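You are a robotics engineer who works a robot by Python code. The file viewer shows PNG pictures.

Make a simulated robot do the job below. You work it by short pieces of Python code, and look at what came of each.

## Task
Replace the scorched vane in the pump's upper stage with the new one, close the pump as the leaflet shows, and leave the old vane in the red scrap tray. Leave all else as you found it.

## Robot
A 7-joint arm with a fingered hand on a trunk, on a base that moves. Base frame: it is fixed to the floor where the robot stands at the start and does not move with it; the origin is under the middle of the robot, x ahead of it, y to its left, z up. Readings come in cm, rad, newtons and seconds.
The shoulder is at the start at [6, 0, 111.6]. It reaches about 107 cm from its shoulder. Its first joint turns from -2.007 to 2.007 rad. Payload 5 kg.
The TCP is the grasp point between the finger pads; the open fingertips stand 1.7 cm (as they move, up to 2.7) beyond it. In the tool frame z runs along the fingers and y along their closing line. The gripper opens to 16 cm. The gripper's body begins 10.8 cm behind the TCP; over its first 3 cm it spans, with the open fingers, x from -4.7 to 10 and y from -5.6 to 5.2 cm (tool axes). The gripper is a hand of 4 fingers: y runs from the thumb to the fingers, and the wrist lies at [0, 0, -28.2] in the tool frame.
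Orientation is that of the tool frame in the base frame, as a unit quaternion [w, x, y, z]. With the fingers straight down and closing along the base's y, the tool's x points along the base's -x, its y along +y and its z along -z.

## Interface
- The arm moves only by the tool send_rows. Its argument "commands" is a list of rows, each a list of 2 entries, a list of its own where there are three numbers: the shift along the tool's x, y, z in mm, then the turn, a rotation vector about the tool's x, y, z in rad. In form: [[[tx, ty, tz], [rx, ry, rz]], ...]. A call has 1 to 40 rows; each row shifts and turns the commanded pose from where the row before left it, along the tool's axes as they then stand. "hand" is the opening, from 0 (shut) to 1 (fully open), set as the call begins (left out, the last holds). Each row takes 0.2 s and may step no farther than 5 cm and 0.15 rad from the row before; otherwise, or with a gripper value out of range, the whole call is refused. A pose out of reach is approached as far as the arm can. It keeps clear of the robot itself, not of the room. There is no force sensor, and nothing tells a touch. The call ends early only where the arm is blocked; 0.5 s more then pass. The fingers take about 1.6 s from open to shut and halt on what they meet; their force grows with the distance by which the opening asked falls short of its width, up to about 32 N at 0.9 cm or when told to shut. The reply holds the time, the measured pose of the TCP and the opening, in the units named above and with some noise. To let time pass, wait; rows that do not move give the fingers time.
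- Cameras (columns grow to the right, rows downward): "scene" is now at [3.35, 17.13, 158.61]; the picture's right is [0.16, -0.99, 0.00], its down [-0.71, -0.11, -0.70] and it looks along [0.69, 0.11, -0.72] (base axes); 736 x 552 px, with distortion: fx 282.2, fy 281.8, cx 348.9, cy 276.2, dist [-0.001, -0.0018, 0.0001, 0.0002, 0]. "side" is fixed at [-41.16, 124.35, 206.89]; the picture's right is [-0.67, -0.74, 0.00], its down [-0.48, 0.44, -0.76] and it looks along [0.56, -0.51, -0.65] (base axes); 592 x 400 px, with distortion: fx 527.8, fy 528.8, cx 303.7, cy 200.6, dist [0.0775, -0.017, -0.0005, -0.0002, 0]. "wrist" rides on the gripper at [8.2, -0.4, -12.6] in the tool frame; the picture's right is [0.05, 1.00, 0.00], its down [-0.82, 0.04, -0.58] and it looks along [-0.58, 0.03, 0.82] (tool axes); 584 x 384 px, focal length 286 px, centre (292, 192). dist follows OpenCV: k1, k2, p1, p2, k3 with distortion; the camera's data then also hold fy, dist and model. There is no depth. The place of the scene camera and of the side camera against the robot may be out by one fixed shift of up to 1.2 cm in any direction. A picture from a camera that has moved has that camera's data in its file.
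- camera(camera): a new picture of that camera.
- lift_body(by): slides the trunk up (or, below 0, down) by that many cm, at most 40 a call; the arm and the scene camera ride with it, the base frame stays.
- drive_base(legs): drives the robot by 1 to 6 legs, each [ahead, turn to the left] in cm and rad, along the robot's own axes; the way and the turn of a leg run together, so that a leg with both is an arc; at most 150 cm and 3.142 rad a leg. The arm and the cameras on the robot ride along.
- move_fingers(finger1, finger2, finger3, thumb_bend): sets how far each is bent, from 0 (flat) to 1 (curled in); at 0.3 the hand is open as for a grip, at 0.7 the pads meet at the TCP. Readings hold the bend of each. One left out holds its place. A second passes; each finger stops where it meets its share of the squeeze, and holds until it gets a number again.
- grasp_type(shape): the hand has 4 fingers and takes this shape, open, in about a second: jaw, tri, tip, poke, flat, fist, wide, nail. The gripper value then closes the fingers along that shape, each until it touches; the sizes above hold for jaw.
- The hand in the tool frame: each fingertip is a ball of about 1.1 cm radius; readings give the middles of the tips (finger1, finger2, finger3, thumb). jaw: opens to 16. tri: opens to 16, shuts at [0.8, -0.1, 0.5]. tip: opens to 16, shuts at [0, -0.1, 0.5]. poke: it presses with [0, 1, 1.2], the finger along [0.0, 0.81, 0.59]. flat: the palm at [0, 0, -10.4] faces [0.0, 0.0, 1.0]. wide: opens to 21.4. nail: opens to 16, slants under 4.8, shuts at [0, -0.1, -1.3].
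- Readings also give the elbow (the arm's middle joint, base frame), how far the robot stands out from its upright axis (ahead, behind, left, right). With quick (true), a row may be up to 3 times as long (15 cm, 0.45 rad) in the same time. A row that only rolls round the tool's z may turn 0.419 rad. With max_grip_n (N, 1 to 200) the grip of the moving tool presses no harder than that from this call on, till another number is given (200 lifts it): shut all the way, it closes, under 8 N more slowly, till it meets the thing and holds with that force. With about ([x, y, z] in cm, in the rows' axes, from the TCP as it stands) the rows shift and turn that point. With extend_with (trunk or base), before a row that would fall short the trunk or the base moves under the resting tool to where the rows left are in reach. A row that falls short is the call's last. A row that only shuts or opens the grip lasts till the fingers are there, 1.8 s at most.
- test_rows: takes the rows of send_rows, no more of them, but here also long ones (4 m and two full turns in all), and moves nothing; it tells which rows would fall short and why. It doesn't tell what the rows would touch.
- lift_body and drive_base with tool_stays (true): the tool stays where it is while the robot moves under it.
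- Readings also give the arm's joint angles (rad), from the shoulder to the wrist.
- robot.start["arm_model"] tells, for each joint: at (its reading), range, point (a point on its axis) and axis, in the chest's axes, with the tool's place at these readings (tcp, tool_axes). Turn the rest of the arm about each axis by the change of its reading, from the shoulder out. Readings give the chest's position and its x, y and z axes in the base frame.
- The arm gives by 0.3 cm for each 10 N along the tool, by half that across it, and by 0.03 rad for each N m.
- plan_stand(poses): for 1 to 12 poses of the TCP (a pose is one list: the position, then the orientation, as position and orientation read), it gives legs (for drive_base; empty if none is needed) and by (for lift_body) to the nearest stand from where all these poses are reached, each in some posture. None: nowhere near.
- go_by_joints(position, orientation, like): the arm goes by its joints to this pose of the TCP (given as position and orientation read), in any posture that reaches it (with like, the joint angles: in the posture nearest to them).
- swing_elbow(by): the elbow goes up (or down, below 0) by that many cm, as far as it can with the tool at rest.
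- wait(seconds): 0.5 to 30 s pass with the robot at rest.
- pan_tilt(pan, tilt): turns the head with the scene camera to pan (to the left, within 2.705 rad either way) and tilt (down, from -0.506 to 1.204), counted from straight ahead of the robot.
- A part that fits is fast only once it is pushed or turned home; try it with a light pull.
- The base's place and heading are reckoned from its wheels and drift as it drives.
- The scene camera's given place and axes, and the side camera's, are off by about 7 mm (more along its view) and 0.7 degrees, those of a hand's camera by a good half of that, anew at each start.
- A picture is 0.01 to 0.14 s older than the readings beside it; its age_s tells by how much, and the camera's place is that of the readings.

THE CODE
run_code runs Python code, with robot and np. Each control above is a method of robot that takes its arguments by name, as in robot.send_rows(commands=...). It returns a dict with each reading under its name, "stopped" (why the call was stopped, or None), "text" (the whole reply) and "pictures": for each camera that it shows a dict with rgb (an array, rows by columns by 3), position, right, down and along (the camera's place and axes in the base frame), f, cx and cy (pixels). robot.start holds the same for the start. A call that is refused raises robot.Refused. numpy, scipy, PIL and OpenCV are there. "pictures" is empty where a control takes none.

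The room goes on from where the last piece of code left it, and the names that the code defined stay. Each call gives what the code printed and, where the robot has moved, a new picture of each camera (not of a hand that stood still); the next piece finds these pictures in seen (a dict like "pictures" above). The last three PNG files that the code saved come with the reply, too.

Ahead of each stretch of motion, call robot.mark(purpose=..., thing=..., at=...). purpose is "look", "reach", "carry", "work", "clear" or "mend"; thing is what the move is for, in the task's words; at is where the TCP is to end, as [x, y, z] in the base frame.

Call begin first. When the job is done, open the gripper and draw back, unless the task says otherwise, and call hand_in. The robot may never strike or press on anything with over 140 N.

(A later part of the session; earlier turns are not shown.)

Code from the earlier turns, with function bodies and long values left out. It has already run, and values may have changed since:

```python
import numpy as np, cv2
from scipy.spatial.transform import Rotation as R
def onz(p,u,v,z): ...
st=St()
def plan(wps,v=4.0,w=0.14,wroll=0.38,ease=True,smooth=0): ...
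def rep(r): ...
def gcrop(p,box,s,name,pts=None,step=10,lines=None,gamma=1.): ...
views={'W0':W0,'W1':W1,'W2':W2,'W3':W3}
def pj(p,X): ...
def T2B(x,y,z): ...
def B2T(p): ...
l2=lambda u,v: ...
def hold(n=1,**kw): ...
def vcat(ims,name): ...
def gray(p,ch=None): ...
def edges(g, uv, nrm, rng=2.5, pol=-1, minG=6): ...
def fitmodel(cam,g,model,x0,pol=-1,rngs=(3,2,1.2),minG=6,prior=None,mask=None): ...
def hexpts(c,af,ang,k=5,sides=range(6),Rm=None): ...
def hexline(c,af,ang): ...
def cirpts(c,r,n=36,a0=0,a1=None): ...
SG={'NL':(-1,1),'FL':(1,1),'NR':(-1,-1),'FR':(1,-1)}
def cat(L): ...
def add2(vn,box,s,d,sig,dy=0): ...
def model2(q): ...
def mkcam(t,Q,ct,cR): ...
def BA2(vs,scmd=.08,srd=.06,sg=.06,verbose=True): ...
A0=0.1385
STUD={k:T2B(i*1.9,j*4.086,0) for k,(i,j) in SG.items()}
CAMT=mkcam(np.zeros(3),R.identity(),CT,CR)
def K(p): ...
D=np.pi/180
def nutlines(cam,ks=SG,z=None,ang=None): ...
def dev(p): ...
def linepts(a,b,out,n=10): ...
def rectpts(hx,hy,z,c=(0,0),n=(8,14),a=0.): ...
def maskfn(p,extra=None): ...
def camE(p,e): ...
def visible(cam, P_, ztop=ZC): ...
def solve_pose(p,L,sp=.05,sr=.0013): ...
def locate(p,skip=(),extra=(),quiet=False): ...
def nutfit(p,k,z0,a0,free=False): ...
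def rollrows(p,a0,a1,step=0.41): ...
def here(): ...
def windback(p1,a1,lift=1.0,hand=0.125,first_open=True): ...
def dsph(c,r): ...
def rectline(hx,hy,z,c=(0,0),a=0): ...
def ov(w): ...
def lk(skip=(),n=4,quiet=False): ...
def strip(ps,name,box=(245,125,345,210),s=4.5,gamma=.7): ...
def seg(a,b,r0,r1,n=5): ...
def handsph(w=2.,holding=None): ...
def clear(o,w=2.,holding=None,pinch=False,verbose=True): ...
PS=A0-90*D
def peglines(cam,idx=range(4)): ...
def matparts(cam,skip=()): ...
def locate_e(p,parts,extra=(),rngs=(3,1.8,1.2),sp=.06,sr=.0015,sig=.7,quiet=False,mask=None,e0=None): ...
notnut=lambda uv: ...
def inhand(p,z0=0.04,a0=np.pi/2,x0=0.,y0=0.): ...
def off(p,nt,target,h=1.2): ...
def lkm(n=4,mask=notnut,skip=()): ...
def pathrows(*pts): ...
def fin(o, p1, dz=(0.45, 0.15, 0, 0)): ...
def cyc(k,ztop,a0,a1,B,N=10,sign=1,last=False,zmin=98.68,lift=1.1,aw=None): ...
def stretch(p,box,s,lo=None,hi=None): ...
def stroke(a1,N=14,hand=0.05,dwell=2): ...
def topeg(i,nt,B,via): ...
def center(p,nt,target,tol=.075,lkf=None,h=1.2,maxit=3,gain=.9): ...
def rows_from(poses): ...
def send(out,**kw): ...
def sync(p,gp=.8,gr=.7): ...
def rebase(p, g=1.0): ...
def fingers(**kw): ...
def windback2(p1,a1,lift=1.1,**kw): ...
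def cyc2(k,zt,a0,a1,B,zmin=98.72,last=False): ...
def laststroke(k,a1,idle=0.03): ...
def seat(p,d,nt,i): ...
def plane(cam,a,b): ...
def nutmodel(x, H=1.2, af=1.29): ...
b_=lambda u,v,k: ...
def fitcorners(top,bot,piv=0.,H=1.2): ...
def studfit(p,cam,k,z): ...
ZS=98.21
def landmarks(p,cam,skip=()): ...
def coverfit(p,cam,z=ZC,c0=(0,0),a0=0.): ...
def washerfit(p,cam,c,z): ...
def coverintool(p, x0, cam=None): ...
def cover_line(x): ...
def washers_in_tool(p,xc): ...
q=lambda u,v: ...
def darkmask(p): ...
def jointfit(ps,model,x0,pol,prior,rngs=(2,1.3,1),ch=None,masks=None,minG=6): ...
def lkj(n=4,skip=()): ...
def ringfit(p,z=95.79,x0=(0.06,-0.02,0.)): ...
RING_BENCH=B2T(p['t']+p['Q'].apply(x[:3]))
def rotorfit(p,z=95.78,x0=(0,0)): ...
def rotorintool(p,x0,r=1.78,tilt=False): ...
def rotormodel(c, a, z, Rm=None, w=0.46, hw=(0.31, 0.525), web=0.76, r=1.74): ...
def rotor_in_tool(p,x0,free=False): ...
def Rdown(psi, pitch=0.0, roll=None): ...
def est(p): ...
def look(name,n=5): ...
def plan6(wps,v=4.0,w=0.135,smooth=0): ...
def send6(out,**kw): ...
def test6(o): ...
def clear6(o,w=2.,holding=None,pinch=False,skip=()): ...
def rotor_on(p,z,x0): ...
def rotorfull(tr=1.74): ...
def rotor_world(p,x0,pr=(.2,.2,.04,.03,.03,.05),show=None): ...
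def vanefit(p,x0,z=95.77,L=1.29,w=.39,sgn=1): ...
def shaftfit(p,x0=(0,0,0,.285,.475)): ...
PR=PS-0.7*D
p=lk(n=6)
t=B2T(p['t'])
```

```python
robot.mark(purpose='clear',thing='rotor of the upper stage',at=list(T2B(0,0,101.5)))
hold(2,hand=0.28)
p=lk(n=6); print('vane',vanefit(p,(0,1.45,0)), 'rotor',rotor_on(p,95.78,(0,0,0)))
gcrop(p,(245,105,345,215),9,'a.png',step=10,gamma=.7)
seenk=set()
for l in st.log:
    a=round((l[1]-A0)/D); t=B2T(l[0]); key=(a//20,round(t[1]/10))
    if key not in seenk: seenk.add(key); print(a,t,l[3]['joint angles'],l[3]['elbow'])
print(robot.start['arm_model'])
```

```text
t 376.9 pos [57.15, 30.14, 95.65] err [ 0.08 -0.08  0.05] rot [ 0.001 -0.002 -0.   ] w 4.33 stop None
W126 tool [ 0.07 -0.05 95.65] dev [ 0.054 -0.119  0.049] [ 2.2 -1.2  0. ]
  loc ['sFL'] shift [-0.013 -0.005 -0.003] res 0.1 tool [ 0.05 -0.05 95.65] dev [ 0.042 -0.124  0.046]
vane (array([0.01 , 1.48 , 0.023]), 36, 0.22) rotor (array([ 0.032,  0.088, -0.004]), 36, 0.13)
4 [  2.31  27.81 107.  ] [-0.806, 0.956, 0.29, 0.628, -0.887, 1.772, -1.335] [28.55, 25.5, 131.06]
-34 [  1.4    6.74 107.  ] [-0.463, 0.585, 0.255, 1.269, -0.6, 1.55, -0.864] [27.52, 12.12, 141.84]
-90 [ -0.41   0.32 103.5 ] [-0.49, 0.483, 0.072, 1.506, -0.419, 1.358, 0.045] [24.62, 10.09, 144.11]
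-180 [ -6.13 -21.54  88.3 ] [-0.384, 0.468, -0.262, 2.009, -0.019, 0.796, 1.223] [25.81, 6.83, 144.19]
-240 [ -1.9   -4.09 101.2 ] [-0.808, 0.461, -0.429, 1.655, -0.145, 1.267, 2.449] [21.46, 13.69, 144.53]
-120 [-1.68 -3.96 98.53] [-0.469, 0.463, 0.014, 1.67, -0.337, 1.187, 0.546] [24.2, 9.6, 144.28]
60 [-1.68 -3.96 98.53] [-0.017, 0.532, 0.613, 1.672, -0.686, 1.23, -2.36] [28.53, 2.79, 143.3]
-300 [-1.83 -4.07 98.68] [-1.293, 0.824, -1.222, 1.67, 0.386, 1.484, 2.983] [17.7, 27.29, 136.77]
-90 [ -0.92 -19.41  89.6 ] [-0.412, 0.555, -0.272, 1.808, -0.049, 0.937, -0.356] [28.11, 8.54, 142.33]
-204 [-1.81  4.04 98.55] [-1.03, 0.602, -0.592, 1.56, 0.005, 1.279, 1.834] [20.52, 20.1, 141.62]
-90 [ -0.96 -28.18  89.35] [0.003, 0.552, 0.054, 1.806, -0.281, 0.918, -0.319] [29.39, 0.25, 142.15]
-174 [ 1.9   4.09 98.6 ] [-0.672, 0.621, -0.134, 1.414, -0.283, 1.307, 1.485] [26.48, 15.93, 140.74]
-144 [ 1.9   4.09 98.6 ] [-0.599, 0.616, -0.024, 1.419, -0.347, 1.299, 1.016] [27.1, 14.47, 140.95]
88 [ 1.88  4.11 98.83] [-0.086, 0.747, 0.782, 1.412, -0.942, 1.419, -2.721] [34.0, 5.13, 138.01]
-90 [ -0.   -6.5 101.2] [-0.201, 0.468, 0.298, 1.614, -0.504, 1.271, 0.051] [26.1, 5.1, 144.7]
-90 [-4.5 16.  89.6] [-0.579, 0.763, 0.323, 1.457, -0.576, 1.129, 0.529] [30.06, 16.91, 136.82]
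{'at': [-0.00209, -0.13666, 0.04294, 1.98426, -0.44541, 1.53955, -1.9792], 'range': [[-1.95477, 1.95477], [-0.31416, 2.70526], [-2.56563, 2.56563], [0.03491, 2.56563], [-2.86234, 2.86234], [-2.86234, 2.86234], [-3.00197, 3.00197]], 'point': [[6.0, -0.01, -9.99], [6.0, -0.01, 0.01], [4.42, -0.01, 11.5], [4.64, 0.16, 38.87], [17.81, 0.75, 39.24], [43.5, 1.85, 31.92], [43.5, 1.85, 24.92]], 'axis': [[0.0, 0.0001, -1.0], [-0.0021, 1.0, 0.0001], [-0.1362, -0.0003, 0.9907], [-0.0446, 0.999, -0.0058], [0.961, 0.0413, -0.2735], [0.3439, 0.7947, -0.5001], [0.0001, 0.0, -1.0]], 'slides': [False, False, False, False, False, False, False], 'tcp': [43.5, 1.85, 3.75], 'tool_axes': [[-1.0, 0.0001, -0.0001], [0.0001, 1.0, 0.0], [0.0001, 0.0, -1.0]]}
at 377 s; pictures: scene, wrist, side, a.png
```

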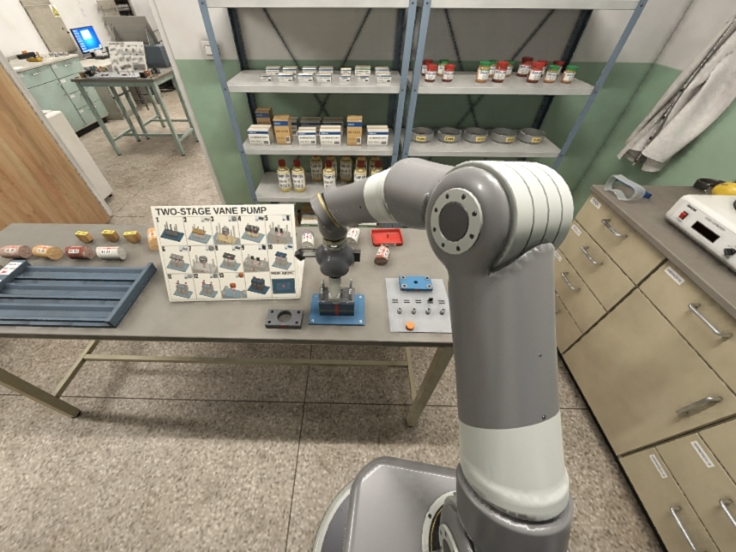

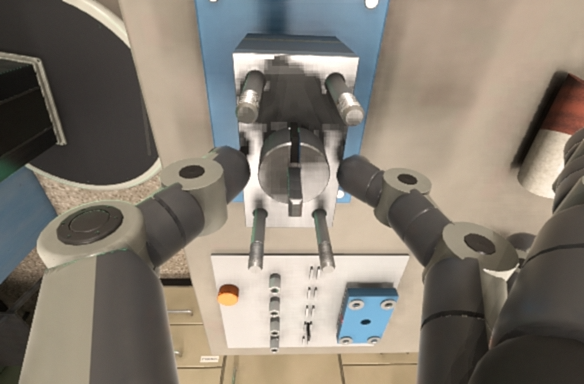

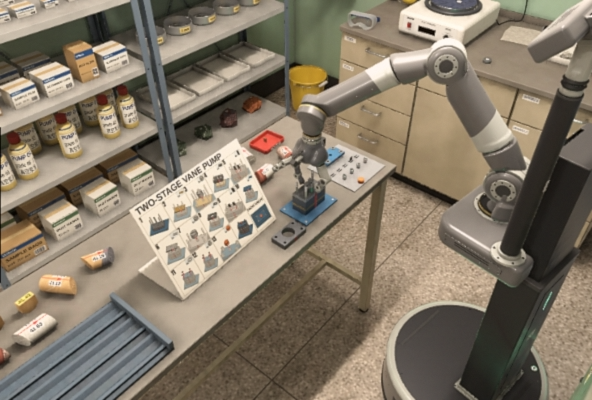

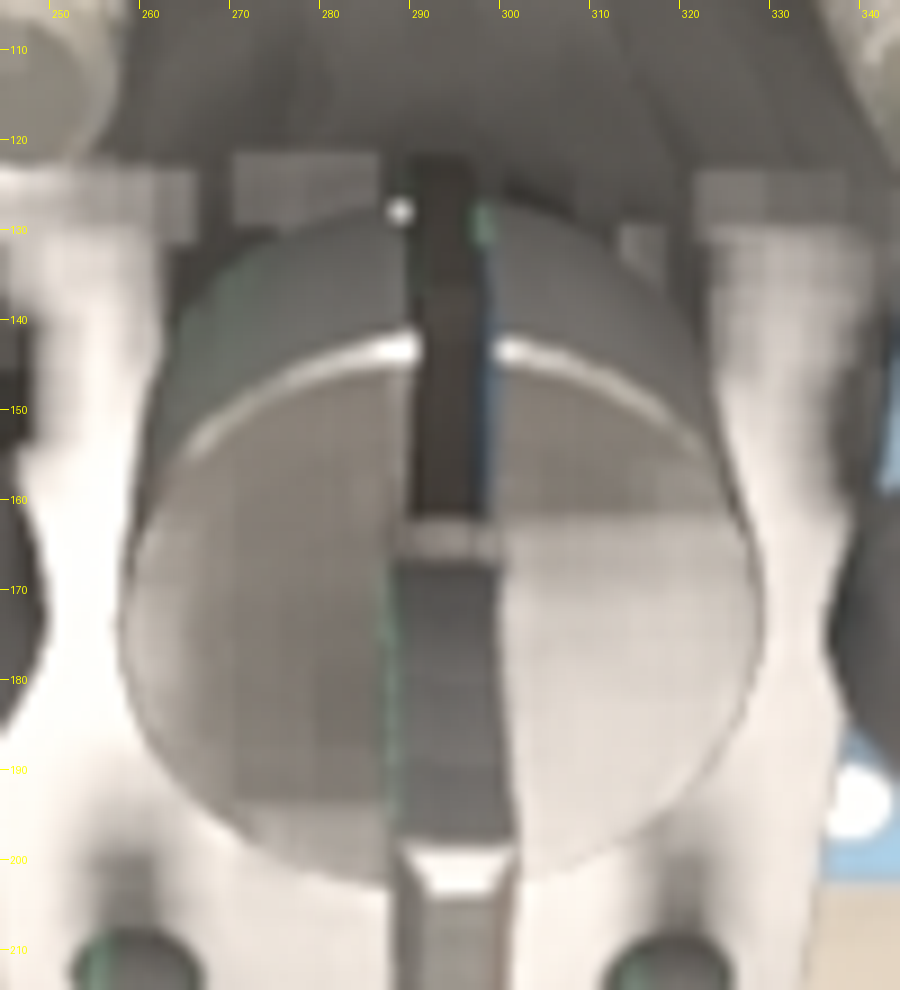

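```python
send6(plan6([(T2B(0.03,0.05,99.0),PS,0,1*D),(T2B(-0.3,1.0,101.6),PS,0,0)],v=2.6,smooth=.6))
r=robot.grasp_type(shape='jaw'); rep(r)
p=lk(n=8); print('vane',vanefit(p,(0,1.45,0)), 'rotor',rotor_on(p,95.78,(0,0,0)))
gcrop(p,(245,60,345,200),8,'a.png',step=10,gamma=1.5)
RG=RING_BENCH
robot.mark(purpose='reach',thing='upper ring of the pump',at=list(T2B(RG[0]+.08,RG[1],88.05)))
o=plan([(T2B(-3.4,11.5,101.4),PS),(T2B(RG[0]+.08,RG[1],96.),PS),(T2B(RG[0]+.08,RG[1],90.),PS)],v=3.8,smooth=2.)
print([tuple(map(float,B2T(a[:3]))) for a in o])
send(o,hand=0.44)
p=lkj(6)
x,i=fitmodel(p['cam'],gray(p),lambda x:rectpts(2.855,5.255,x[3],x[:2],a=x[2],n=(14,24)),[RG[0],RG[1],-.012,88.07],pol=0,rngs=(3,1.5,1),prior=[.3,.3,.05,.3],mask=maskfn(p),minG=3); print('ring',x.round(3),i['n'],i['rms'])
gcrop(p,(150,10,450,290),4,'b.png',step=20)
```

```text
t 378.2 pos [56.56, 31.09, 101.56] err [-0.05  0.01 -0.04] rot [ 0.     0.    -0.001] w 4.33 stop None
t 379.1 pos [56.58, 31.08, 101.54] err [-0.03 -0.   -0.06] rot [ 0.     0.    -0.001] w 15.96 stop None
W127 tool [ -0.31   0.98 101.5 ] dev [-0.004 -0.023 -0.105] [ 1.5 -0.5 -1.9]
  loc ['bFL', 'sNR', 'sFR'] shift [-0.01  -0.02   0.005] res 0.5 tool [ -0.32   0.96 101.5 ] dev [-0.014 -0.043 -0.1  ]
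vane (array([0.01 , 1.436, 0.037]), 36, 0.08) rotor (array([0.03 , 0.032, 0.001]), 43, 0.27)
[(-0.76, 2.55, 101.57), (-1.62, 5.47, 101.51), (-2.64, 8.92, 101.45), (-3.56, 12.13, 100.58), (-4.14, 14.35, 97.82), (-4.52, 15.79, 94.67), (-4.52, 15.79, 91.62), (-4.52, 15.79, 90.0)]
t 381.2 pos [50.29, 45.1, 89.95] err [-0.1  -0.05 -0.05] rot [ 0.     0.    -0.001] w 7.34 stop None
W128 tool [-4.63 15.67 89.94] dev [-0.092 -0.136 -0.056] [ 1.3 -0.  -1.9]
  loc ['bNL', 'bNR'] shift [-0.006 -0.01   0.014] res 0.6 tool [-4.64 15.66 89.96] dev [-0.098 -0.146 -0.041]
ring [-4.599 15.836 -0.009 88.18 ] 66 0.19107766827975814
at 381 s; pictures: scene, wrist, side, a.png, b.png
```

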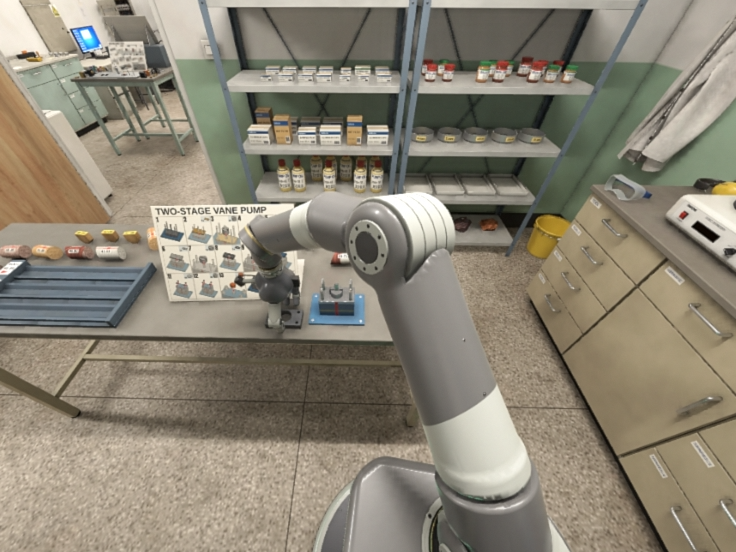

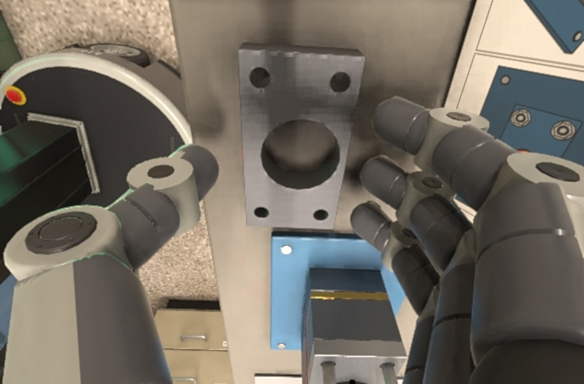

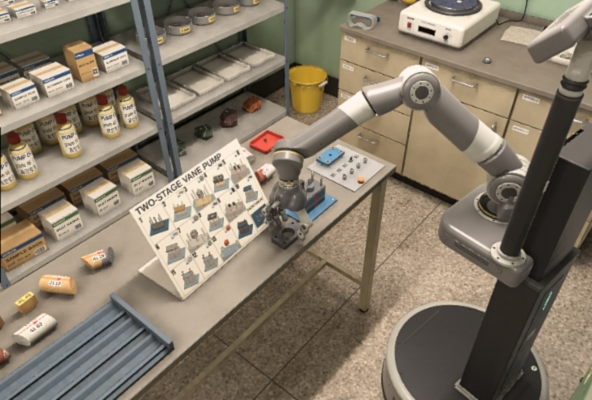

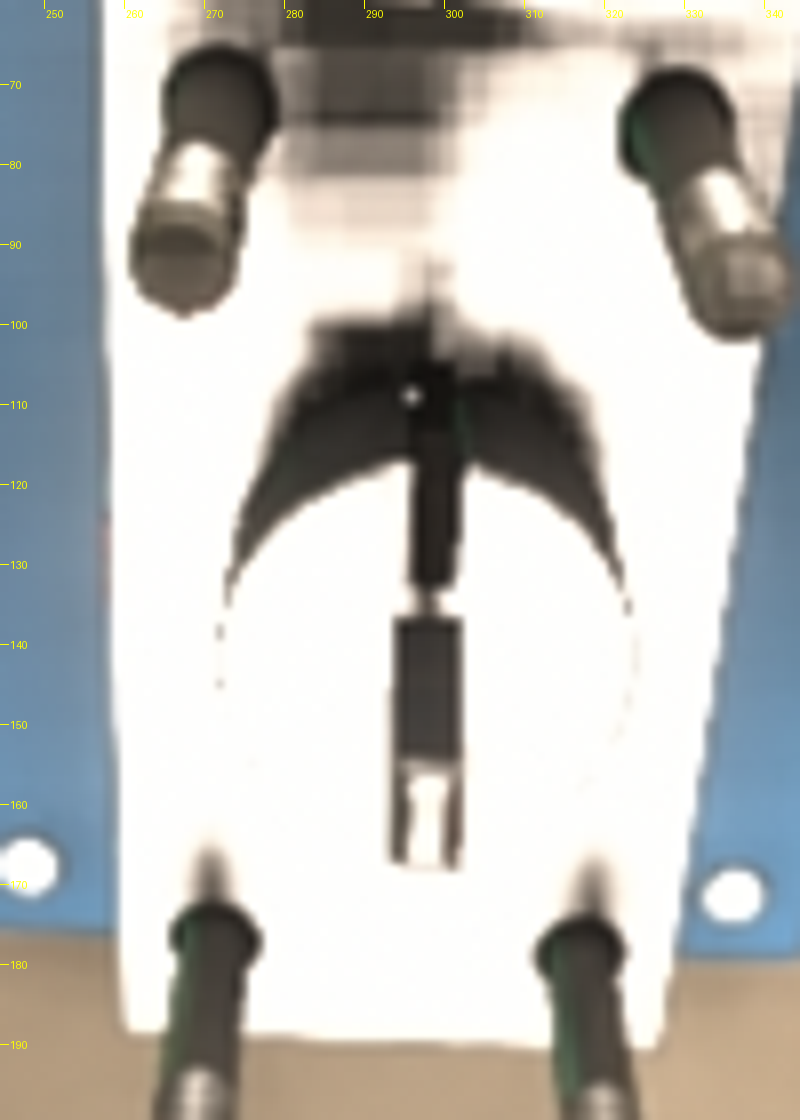

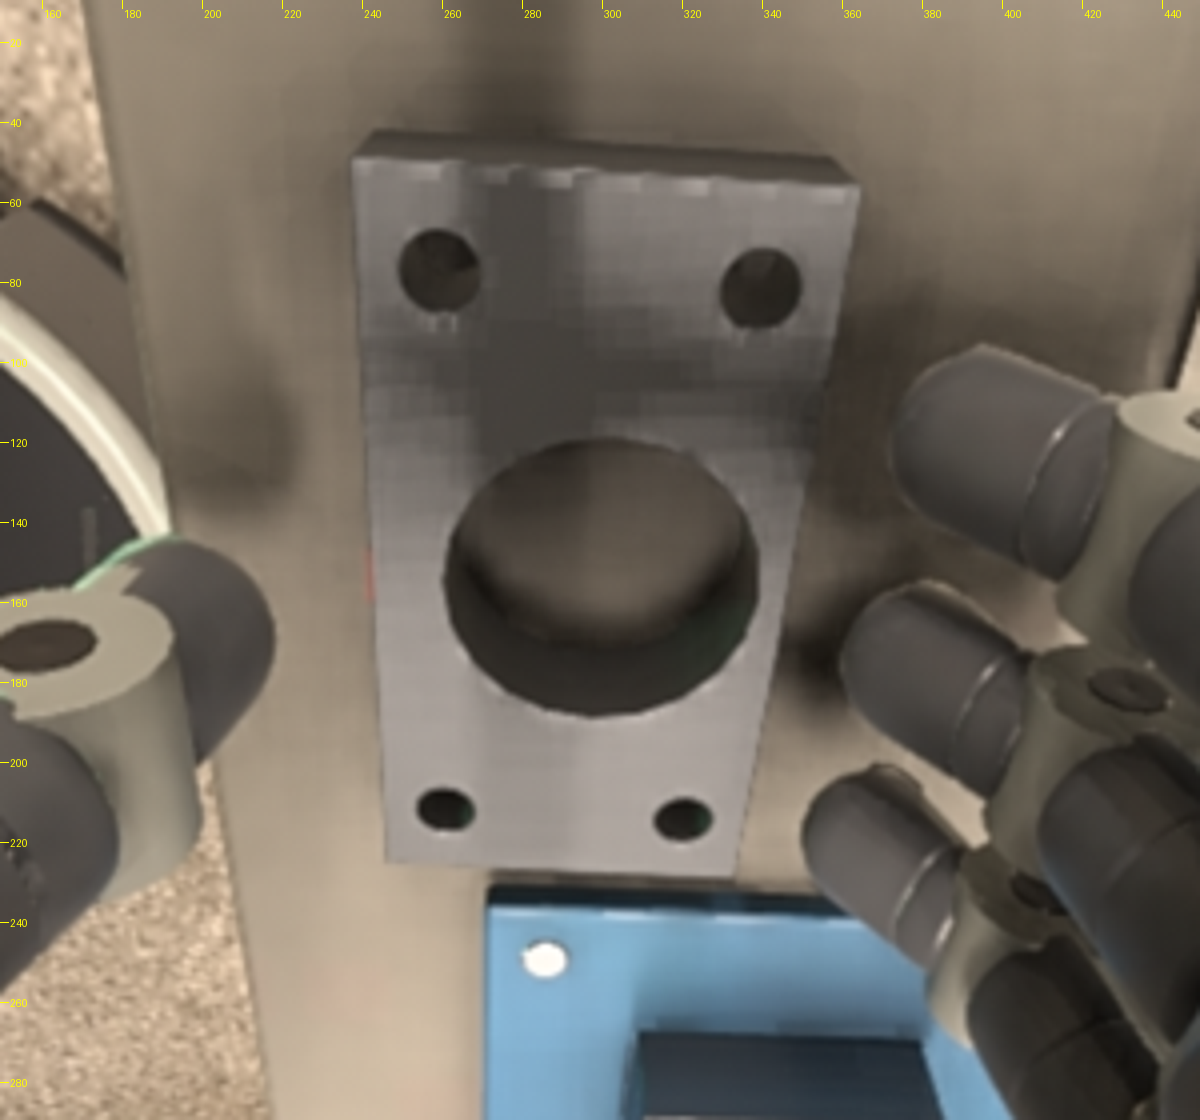

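```python
sync(p,.55)
tg=(-4.53,15.8)
send(np.array([np.r_[T2B(*tg,z),PS-.4*D,0] for z in (89.1,88.35,88.0)]))
p=lkj(6); x,i=coverintool(p,[0,-.07,-.05,0,0,0]); print(x.round(3),i['n'],i['rms'])
```

```text
t 382.1 pos [50.46, 45.22, 88.18] err [0.08 0.06 0.18] rot [0.    0.    0.006] w 7.05 stop None
W129 tool [-4.51 15.91 88.16] dev [0.003 0.109 0.163] [ 1.4 -0.   4.3]
  loc ['bNL', 'bNR'] shift [-0.019 -0.022  0.025] res 0.6 tool [-4.53 15.89 88.19] dev [-0.016  0.087  0.188]
[-0.034 -0.059  0.051  0.002 -0.014  0.008] 75 0.17371218728565987
at 382 s; pictures: scene, wrist, side
```

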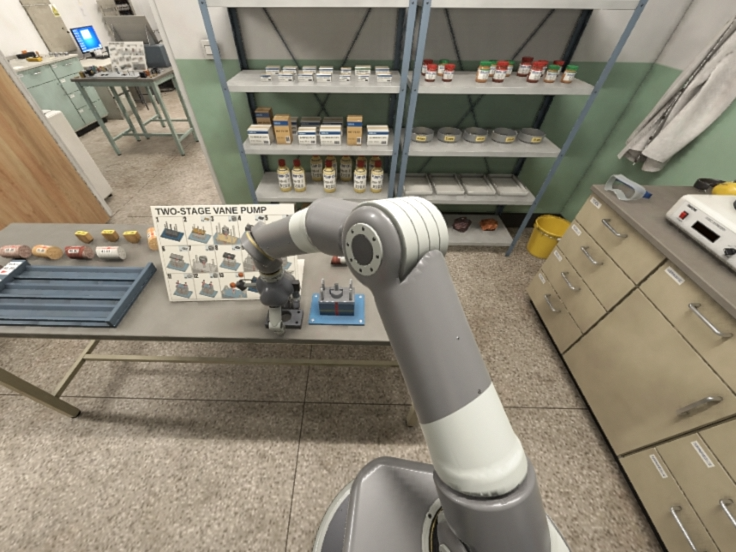

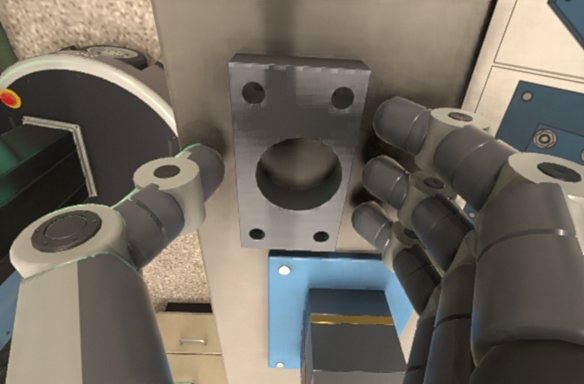

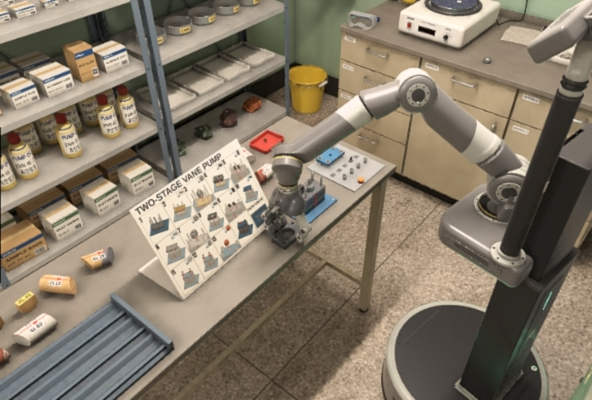

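```python
robot.mark(purpose='carry',thing='upper ring of the pump',at=list(T2B(0.06,0,95.7)))
send(np.array([np.r_[T2B(*tg,87.82),PS-.4*D,0]]))
hold(1,hand=0.,max_grip_n=20)
o=plan([(T2B(*tg,96.5),PS),(T2B(-3.4,11.5,101.9),PS),(T2B(0.06,0.0,101.8),PS),(T2B(0.06,0.,100.75),PS)],v=3.2,smooth=1.)
print([tuple(map(float,B2T(a[:3]))) for a in o])
send(o)
p=lkj(8); x,i=coverintool(p,[0,-.07,-.05,0,0,0]); print(x.round(3),i['n'],i['rms'])
gcrop(p,(180,10,420,290),4,'a.png',step=20,gamma=.8)
```

```text
t 382.6 pos [50.35, 45.16, 88.04] err [-0.03  0.    0.22] rot [0.    0.    0.006] w 7.05 stop None
t 384.0 pos [50.35, 45.16, 88.03] err [-0.03  0.    0.21] rot [ 0.002 -0.001  0.006] w 5.24 stop None
[(-4.53, 15.8, 89.15), (-4.53, 15.8, 91.66), (-4.53, 15.8, 94.62), (-4.35, 15.11, 97.37), (-3.87, 13.29, 99.65), (-3.36, 11.38, 101.81), (-2.51, 8.56, 101.87), (-1.66, 5.73, 101.85), (-0.81, 2.9, 101.83), (-0.09, 0.49, 101.79), (0.06, -0.0, 100.75)]
t 386.7 pos [57.02, 30.09, 100.66] err [-0.09 -0.05 -0.09] rot [-0.003 -0.    -0.001] w 5.22 stop None
W130 tool [ -0.1   -0.04 100.69] dev [-0.15  -0.066 -0.064] [-2.5 -0.8 -1.8]
  loc [] shift [0. 0. 0.] res None tool [ -0.1   -0.04 100.69] dev [-0.15  -0.066 -0.064]
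[ 0.092 -0.03  -0.193  0.007 -0.001  0.004] 75 0.12530302432778803
at 387 s; pictures: scene, wrist, side, a.png
```

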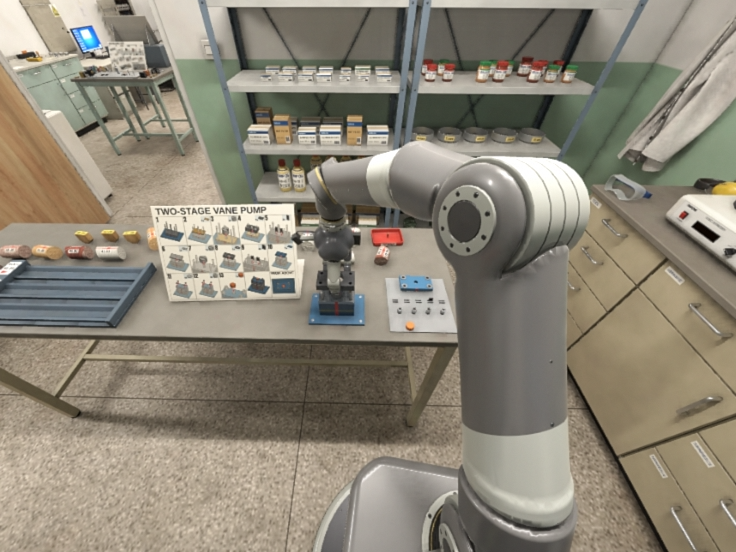

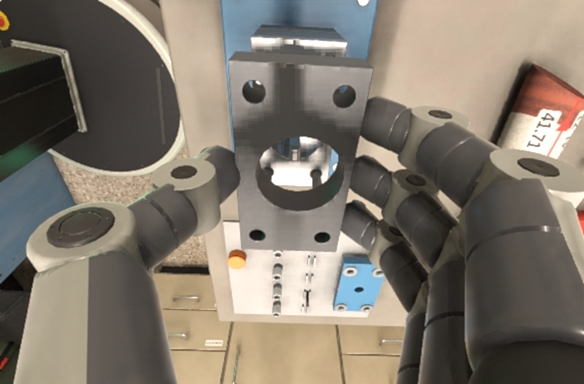

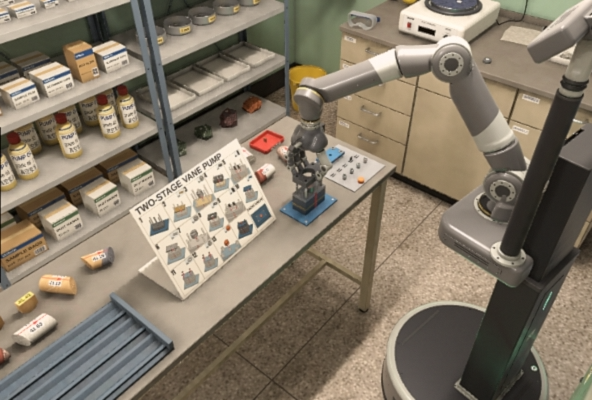

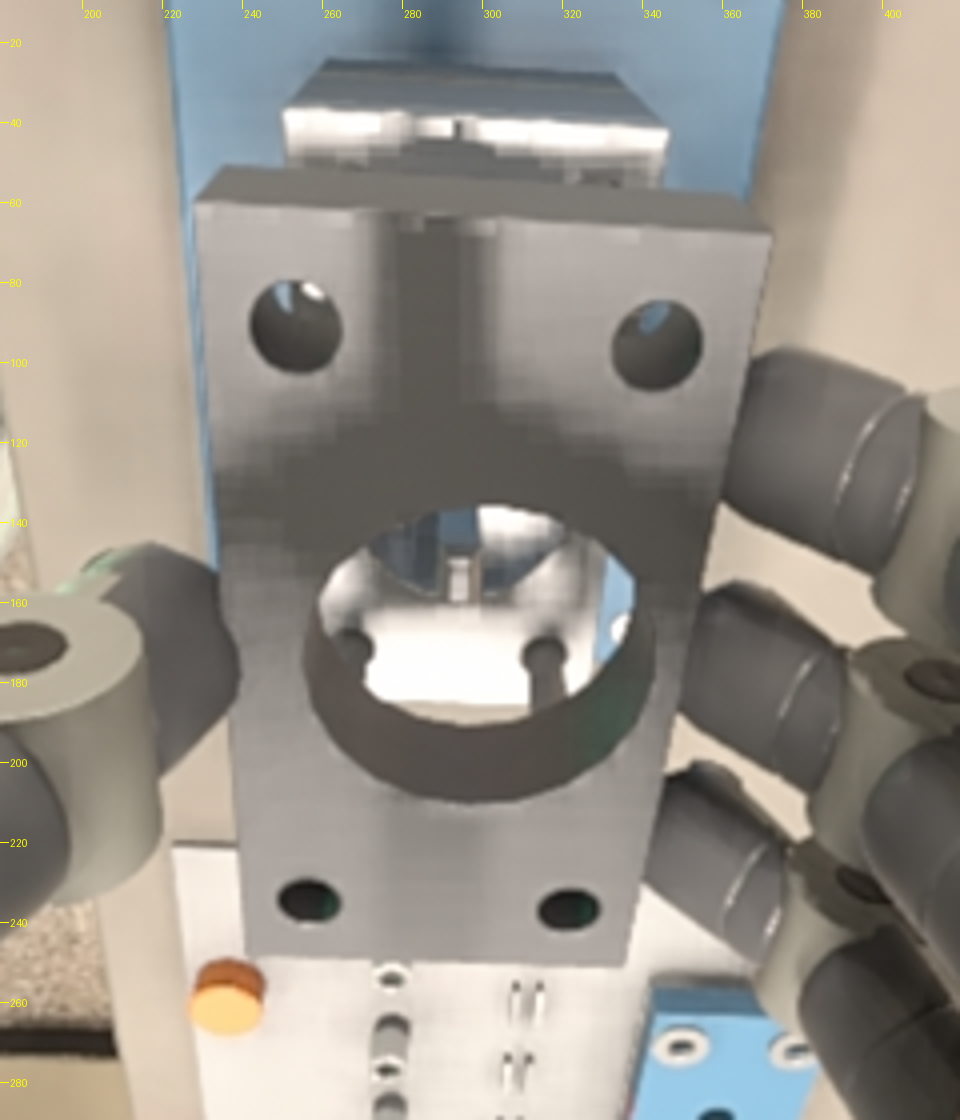

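```python
good=[views[k] for k in ('W95','W103','W111','W112','W113','W115','W122')]
def notpump(p):
    cam=p['cam']; m=np.zeros((384,584),np.uint8)
    pts=np.array([T2B(sx*2.95,sy*5.35,z) for sx in(-1,1) for sy in(-1,1) for z in(87.,95.9)]+[STUD[k]+[dx,dy,98.3] for k in SG for dx in(-.5,.5) for dy in(-.5,.5)])
    cv2.fillConvexPoly(m,cv2.convexHull(np.int32(pj(cam,pts))),1); m=cv2.dilate(m,np.ones((5,5),np.uint8))
    def f(uv):
        u=np.clip(np.round(uv[:,0]).astype(int),0,583);v=np.clip(np.round(uv[:,1]).astype(int),0,383); return m[v,u]==0
    return f
x,n,r=jointfit(good,lambda x:rectpts(x[3],x[4],x[5],x[:2],a=x[2],n=(20,30)),[0,0,0,5.75,8.3,87.05],1,[.3,.3,.02,.3,.3,.3],rngs=(3,1.5,1),ch=[1,0,0],masks=[notpump(q) for q in good],minG=3); print('base',x.round(3),n,r); BASE=x
def ringmodel(hr=.48,br=2.19,bc=.28,outline=True):
    # ring frame: x = X', y = Y', z up, top face at 0
    L=[cirpts([sx*1.9,sy*4.086,0],hr,16) for sx in(-1,1) for sy in(-1,1)]+[cirpts([bc,0,0],br,36)]
    if outline:
        for s in(-1,1): L+=[linepts([s*2.855,-5.255,0],[s*2.855,5.255,0],[s,0,0],20),linepts([-2.855,s*5.255,0],[2.855,s*5.255,0],[0,s,0],10)]
    return cat(L)
def ring_world(p,x0,free=False,show=None,th=2.0):
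    def mdl(x):
        Rm=R.from_euler('z',A0)*R.from_rotvec(x[3:6]); return tuple(Rm.apply(q)+T2B(*x[:3]) for q in (ringmodel(*x[6:9]) if free else ringmodel(*RINGP)))
    x0=list(x0)+([.48,2.19,.28] if free else []); pr=[.2,.2,.15,.02,.02,.03]+([.1]*3 if free else [])
    x,i=fitmodel(p['cam'],gray(p),mdl,x0,pol=0,rngs=(2,1.3,1),prior=pr,minG=3,mask=maskfn(p))
    b=x[:3]+R.from_rotvec(x[3:6]).apply([0,0,-th])
    print('ring top',x[:3].round(3),'rot deg',(x[3:6]/D).round(2),'bottom',b.round(3),x[6:].round(3),i['n'],round(i['rms'],2))
    if show: gcrop(p,(215,45,385,260),5,show,step=10,gamma=.8,pts=list(pj(p['cam'],mdl(x)[0])))
    return x
xs=[ring_world(views[k],x0,True) for k,x0 in (('W128',[-4.6,15.8,88.1,0,0,-.01]),('W129',[-4.6,15.8,88.1,0,0,-.01]),('W100',[-4.64,15.8,89.67,0,0,-.01]),('W130',[-.13,.05,100.88,0,0,0]))]
RINGP=np.mean([x[6:] for x in xs],0)
def heldmask(p,xc,th):
    m=np.zeros((384,584),np.uint8); Rm=R.from_rotvec(xc[3:6])
    pts=np.array([Rm.apply([sx*5.3,sy*2.9,z])+xc[:3] for sx in(-1,1) for sy in(-1,1) for z in(0,th)])
    cv2.fillConvexPoly(m,cv2.convexHull(np.int32(pj(CAMT,pts))),1); m=cv2.dilate(m,np.ones((7,7),np.uint8))
    def f(uv):
        u=np.clip(np.round(uv[:,0]).astype(int),0,583);v=np.clip(np.round(uv[:,1]).astype(int),0,383); return m[v,u]==0
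    return f
def loc_held(p,xc,th,ztop=93.79,c0=(0,0),extra=()):
    hm=heldmask(p,xc,th); p['cam']=K(p); npm=notpump(p)
    B_=rectpts(BASE[3],BASE[4],BASE[5],BASE[:2],a=BASE[2],n=(24,40)); k=npm(pj(p['cam'],B_[0])); B_=tuple(q[k] for q in B_)
    parts=[(B_,0),(rectpts(2.855,5.255,ztop,c0,n=(20,60)),0)]+matparts(K(p))
    locate_e(p,parts,extra=extra,mask=lambda uv:hm(uv))
xt,i=coverintool(p,[0.09,-.03,-.19,0,0,0]); loc_held(p,xt,2.0)
t=B2T(p['t']); xw=ring_world(p,[t[0]+xt[1],t[1]+xt[0],t[2]-xt[2],0,0,0],show='a.png')
gcrop(p,(200,0,400,330),3,'b.png',step=20,pts=list(p['E']))
c=p['cam']; print('shaft top seen',B2T(onz(c,294,154,98.3)))
```

```text
base [ 0.026 -0.154 -0.     6.056  8.454 86.578] [56, 60, 47, 41, 39, 46, 46] 0.11044212832652522
ring top [-4.596 15.829 88.159] rot deg [-0.11  0.08 -0.32] bottom [-4.598 15.825 86.159] [0.467 2.183 0.298] 151 0.18
ring top [-4.595 15.867 88.175] rot deg [-0.12 -0.19 -0.35] bottom [-4.588 15.863 86.175] [0.468 2.177 0.297] 148 0.16
ring top [-4.639 15.804 89.688] rot deg [ 0.21  0.35 -0.38] bottom [-4.651 15.811 87.688] [0.467 2.175 0.298] 149 0.16
ring top [ -0.121   0.048 100.856] rot deg [-0.35  0.46 -0.24] bottom [-0.138  0.036 98.856] [0.471 2.187 0.301] 149 0.2
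  loc_e n 121 / 175 med 0.26 shift [-0.041  0.01  -0.004] [0.5 0.3 2.4] tool [ -0.14  -0.03 100.68] dev [-0.191 -0.057 -0.069]
ring top [ -0.161   0.067 100.861] rot deg [-0.28  0.49 -0.1 ] bottom [-0.178  0.057 98.861] [] 148 0.22
shaft top seen [-0.12 -0.02 98.3 ]
at 387 s; pictures: a.png, b.png
```

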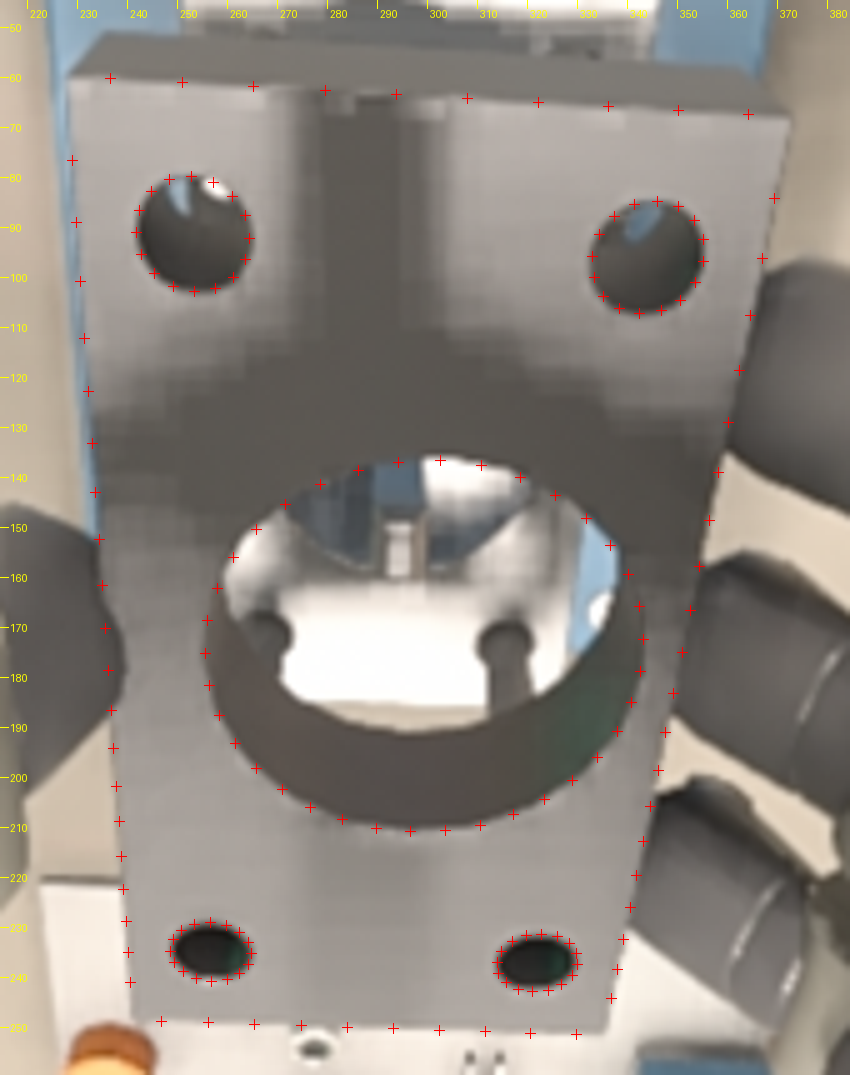

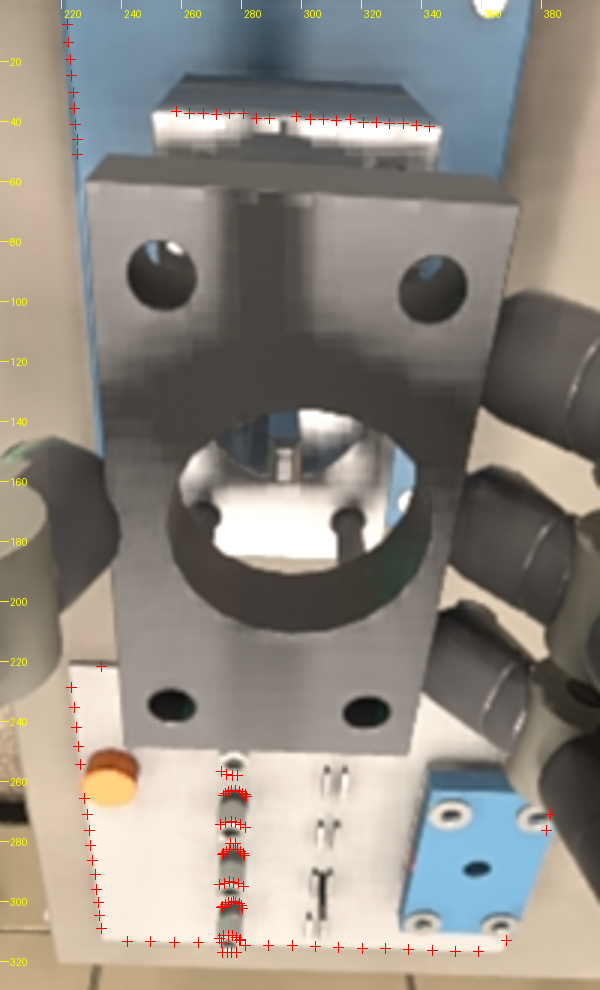

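```python
c=p['cam']
gcrop(p,(240,25,360,60),10,'a.png',step=5,pts=list(pj(c,np.array([T2B(s*2.855,5.255,93.79) for s in(-1,1)]))))
gcrop(p,(255,130,345,195),12,'b.png',step=5,pts=list(pj(c,np.array([T2B(s*.285,t*.475,98.12) for s in(-1,1) for t in (-1,1)]+[STUD[k]+[0,0,93.79] for k in('NR','FR')]))))
q=views['W122']; gcrop(q,(235,25,355,60),10,'c.png',step=5,pts=list(pj(q['cam'],np.array([T2B(s*2.855,5.255,93.79) for s in(-1,1)]))))
```

```text
at 387 s; pictures: a.png, b.png, c.png
```

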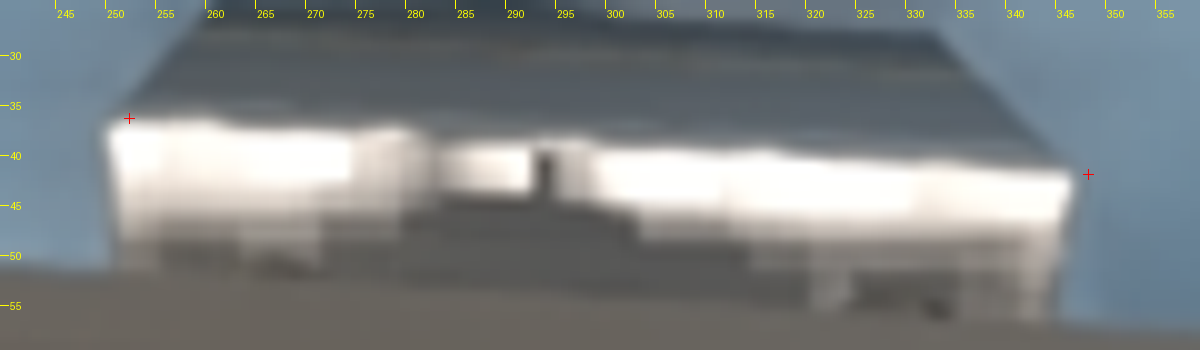

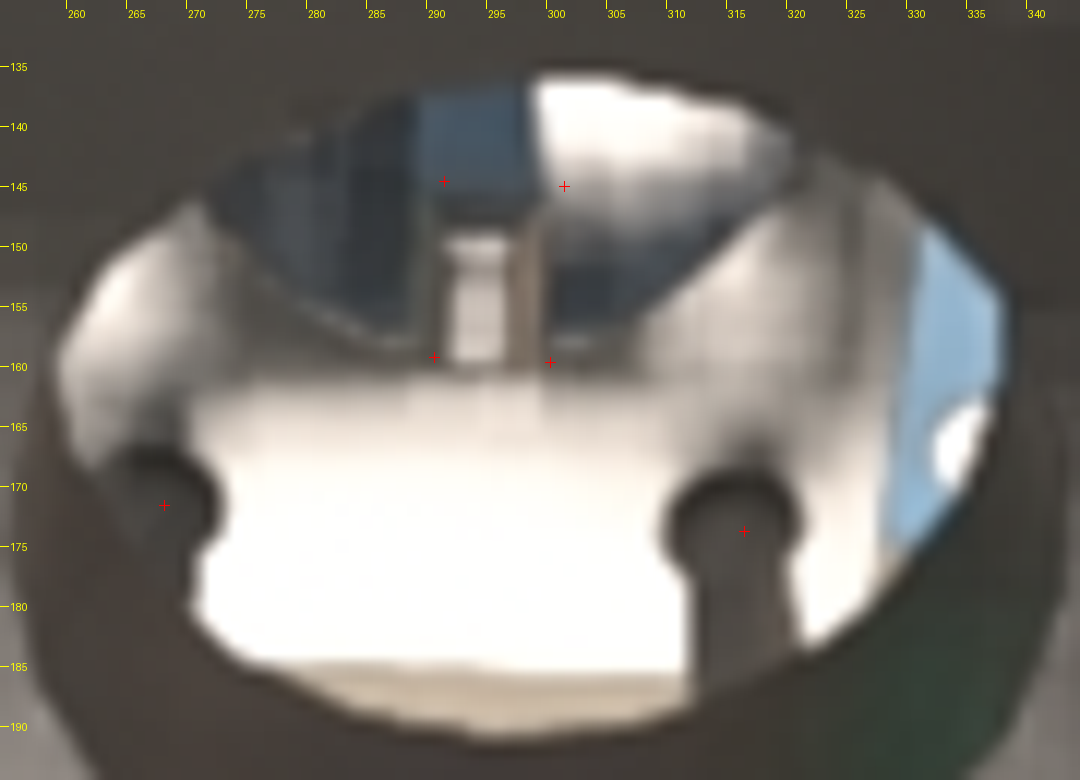

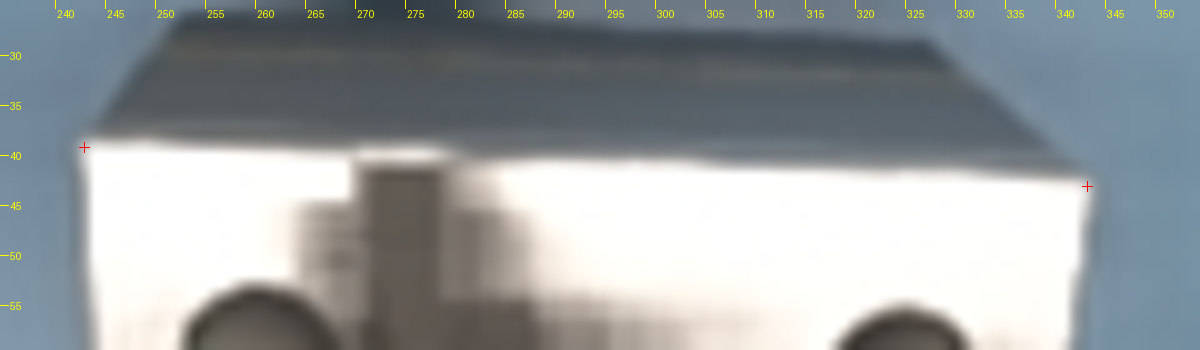

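```python
def loc_held(p,xc,th,ztop=93.79,c0=(0,0),extra=()):
    hm=heldmask(p,xc,th)
    parts=[(rectpts(2.855,5.255,ztop,c0,n=(20,80)),0)]+matparts(K(p))
    locate_e(p,parts,extra=extra,mask=lambda uv:hm(uv))
ex=[('a',T2B(-2.855,5.255,93.79),np.array([250.5,37.2]),.3),('b',T2B(2.855,5.255,93.79),np.array([346.4,42.4]),.3),('s',T2B(0,0,98.3),np.array([294.,154.7]),.3),('h',STUD['FR']+[0,0,93.79],np.array([315.4,174.]),.4)]
loc_held(p,xt,2.0,extra=ex); print([(pj(p['cam'],e[1])[0]-e[2]).round(1) for e in ex])
t=B2T(p['t']); xw=ring_world(p,[t[0]+xt[1],t[1]+xt[0],t[2]-xt[2],0,0,0])
# reference: the same fit when the ring sat on the studs before
q=views['W99']; t=B2T(q['t']); ring_world(q,[t[0]-.1,t[1],t[2]+.13,0,0,0]); q=views['W95']; ring_world(q,[0.06,0,95.79,0,0,0]);
```

```text
loc_e n 112 / 156 med 0.27 shift [ 0.058  0.056 -0.036] [-0.7  0.2 -0.4] tool [ -0.03   0.   100.65] dev [-0.092 -0.01  -0.1  ]
[array([-0.1, -0.3]), array([ 0. , -0.2]), array([ 0.2, -0.3]), array([-0. ,  0.2])]
ring top [ -0.056   0.1   100.83 ] rot deg [-0.35  0.5  -0.26] bottom [-0.074  0.088 98.83 ] [] 148 0.22
ring top [ 0.067 -0.02  97.108] rot deg [ 0.01  0.35 -0.44] bottom [ 0.055 -0.019 95.108] [] 129 0.19
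ring top [ 0.042 -0.026 95.714] rot deg [-0.55 -0.1  -0.35] bottom [ 0.046 -0.045 93.714] [] 120 0.12
at 387 s; pictures: none, as the robot has not moved
```

```python
send(np.array([np.r_[T2B(0.10,-0.04,z),PS+.15*D,0] for z in (100.45,100.2,99.9,99.5)]))
p=lkj(6); xt,i=coverintool(p,xt); print(xt.round(3))
loc_held(p,xt,2.0); t=B2T(p['t']); xw=ring_world(p,[t[0]+xt[1],t[1]+xt[0],t[2]-xt[2],0,0,0])
gcrop(p,(200,20,400,270),4.5,'a.png',step=20,gamma=.8,pts=list(pj(p['cam'],np.array([T2B(s*2.855,5.255,93.79) for s in(-1,1)]+[T2B(0,0,98.3)]+[STUD[k]+[0,0,ZS] for k in('NL','FL')]))))
```

```text
t 387.8 pos [57.17, 30.17, 99.59] err [0.02 0.06 0.09] rot [-0.003 -0.003 -0.004] w 5.22 stop None
W131 tool [ 0.12 -0.   99.6 ] dev [0.015 0.038 0.103] [-2.4 -1.8 -4. ]
  loc ['sNL'] shift [-0.009  0.02  -0.005] res 0.1 tool [ 0.11  0.02 99.6 ] dev [0.006 0.058 0.098]
[ 0.097 -0.041 -0.203  0.003  0.001  0.001]
  loc_e n 113 / 165 med 0.21 shift [-0.012 -0.009  0.001] [-0.2  0.2 -0.2] tool [ 0.11 -0.01 99.6 ] dev [0.003 0.029 0.104]
ring top [ 0.08   0.082 99.782] rot deg [-0.26  0.41 -0.21] bottom [ 0.065  0.073 97.782] [] 148 0.21
at 388 s; pictures: scene, wrist, side, a.png
```

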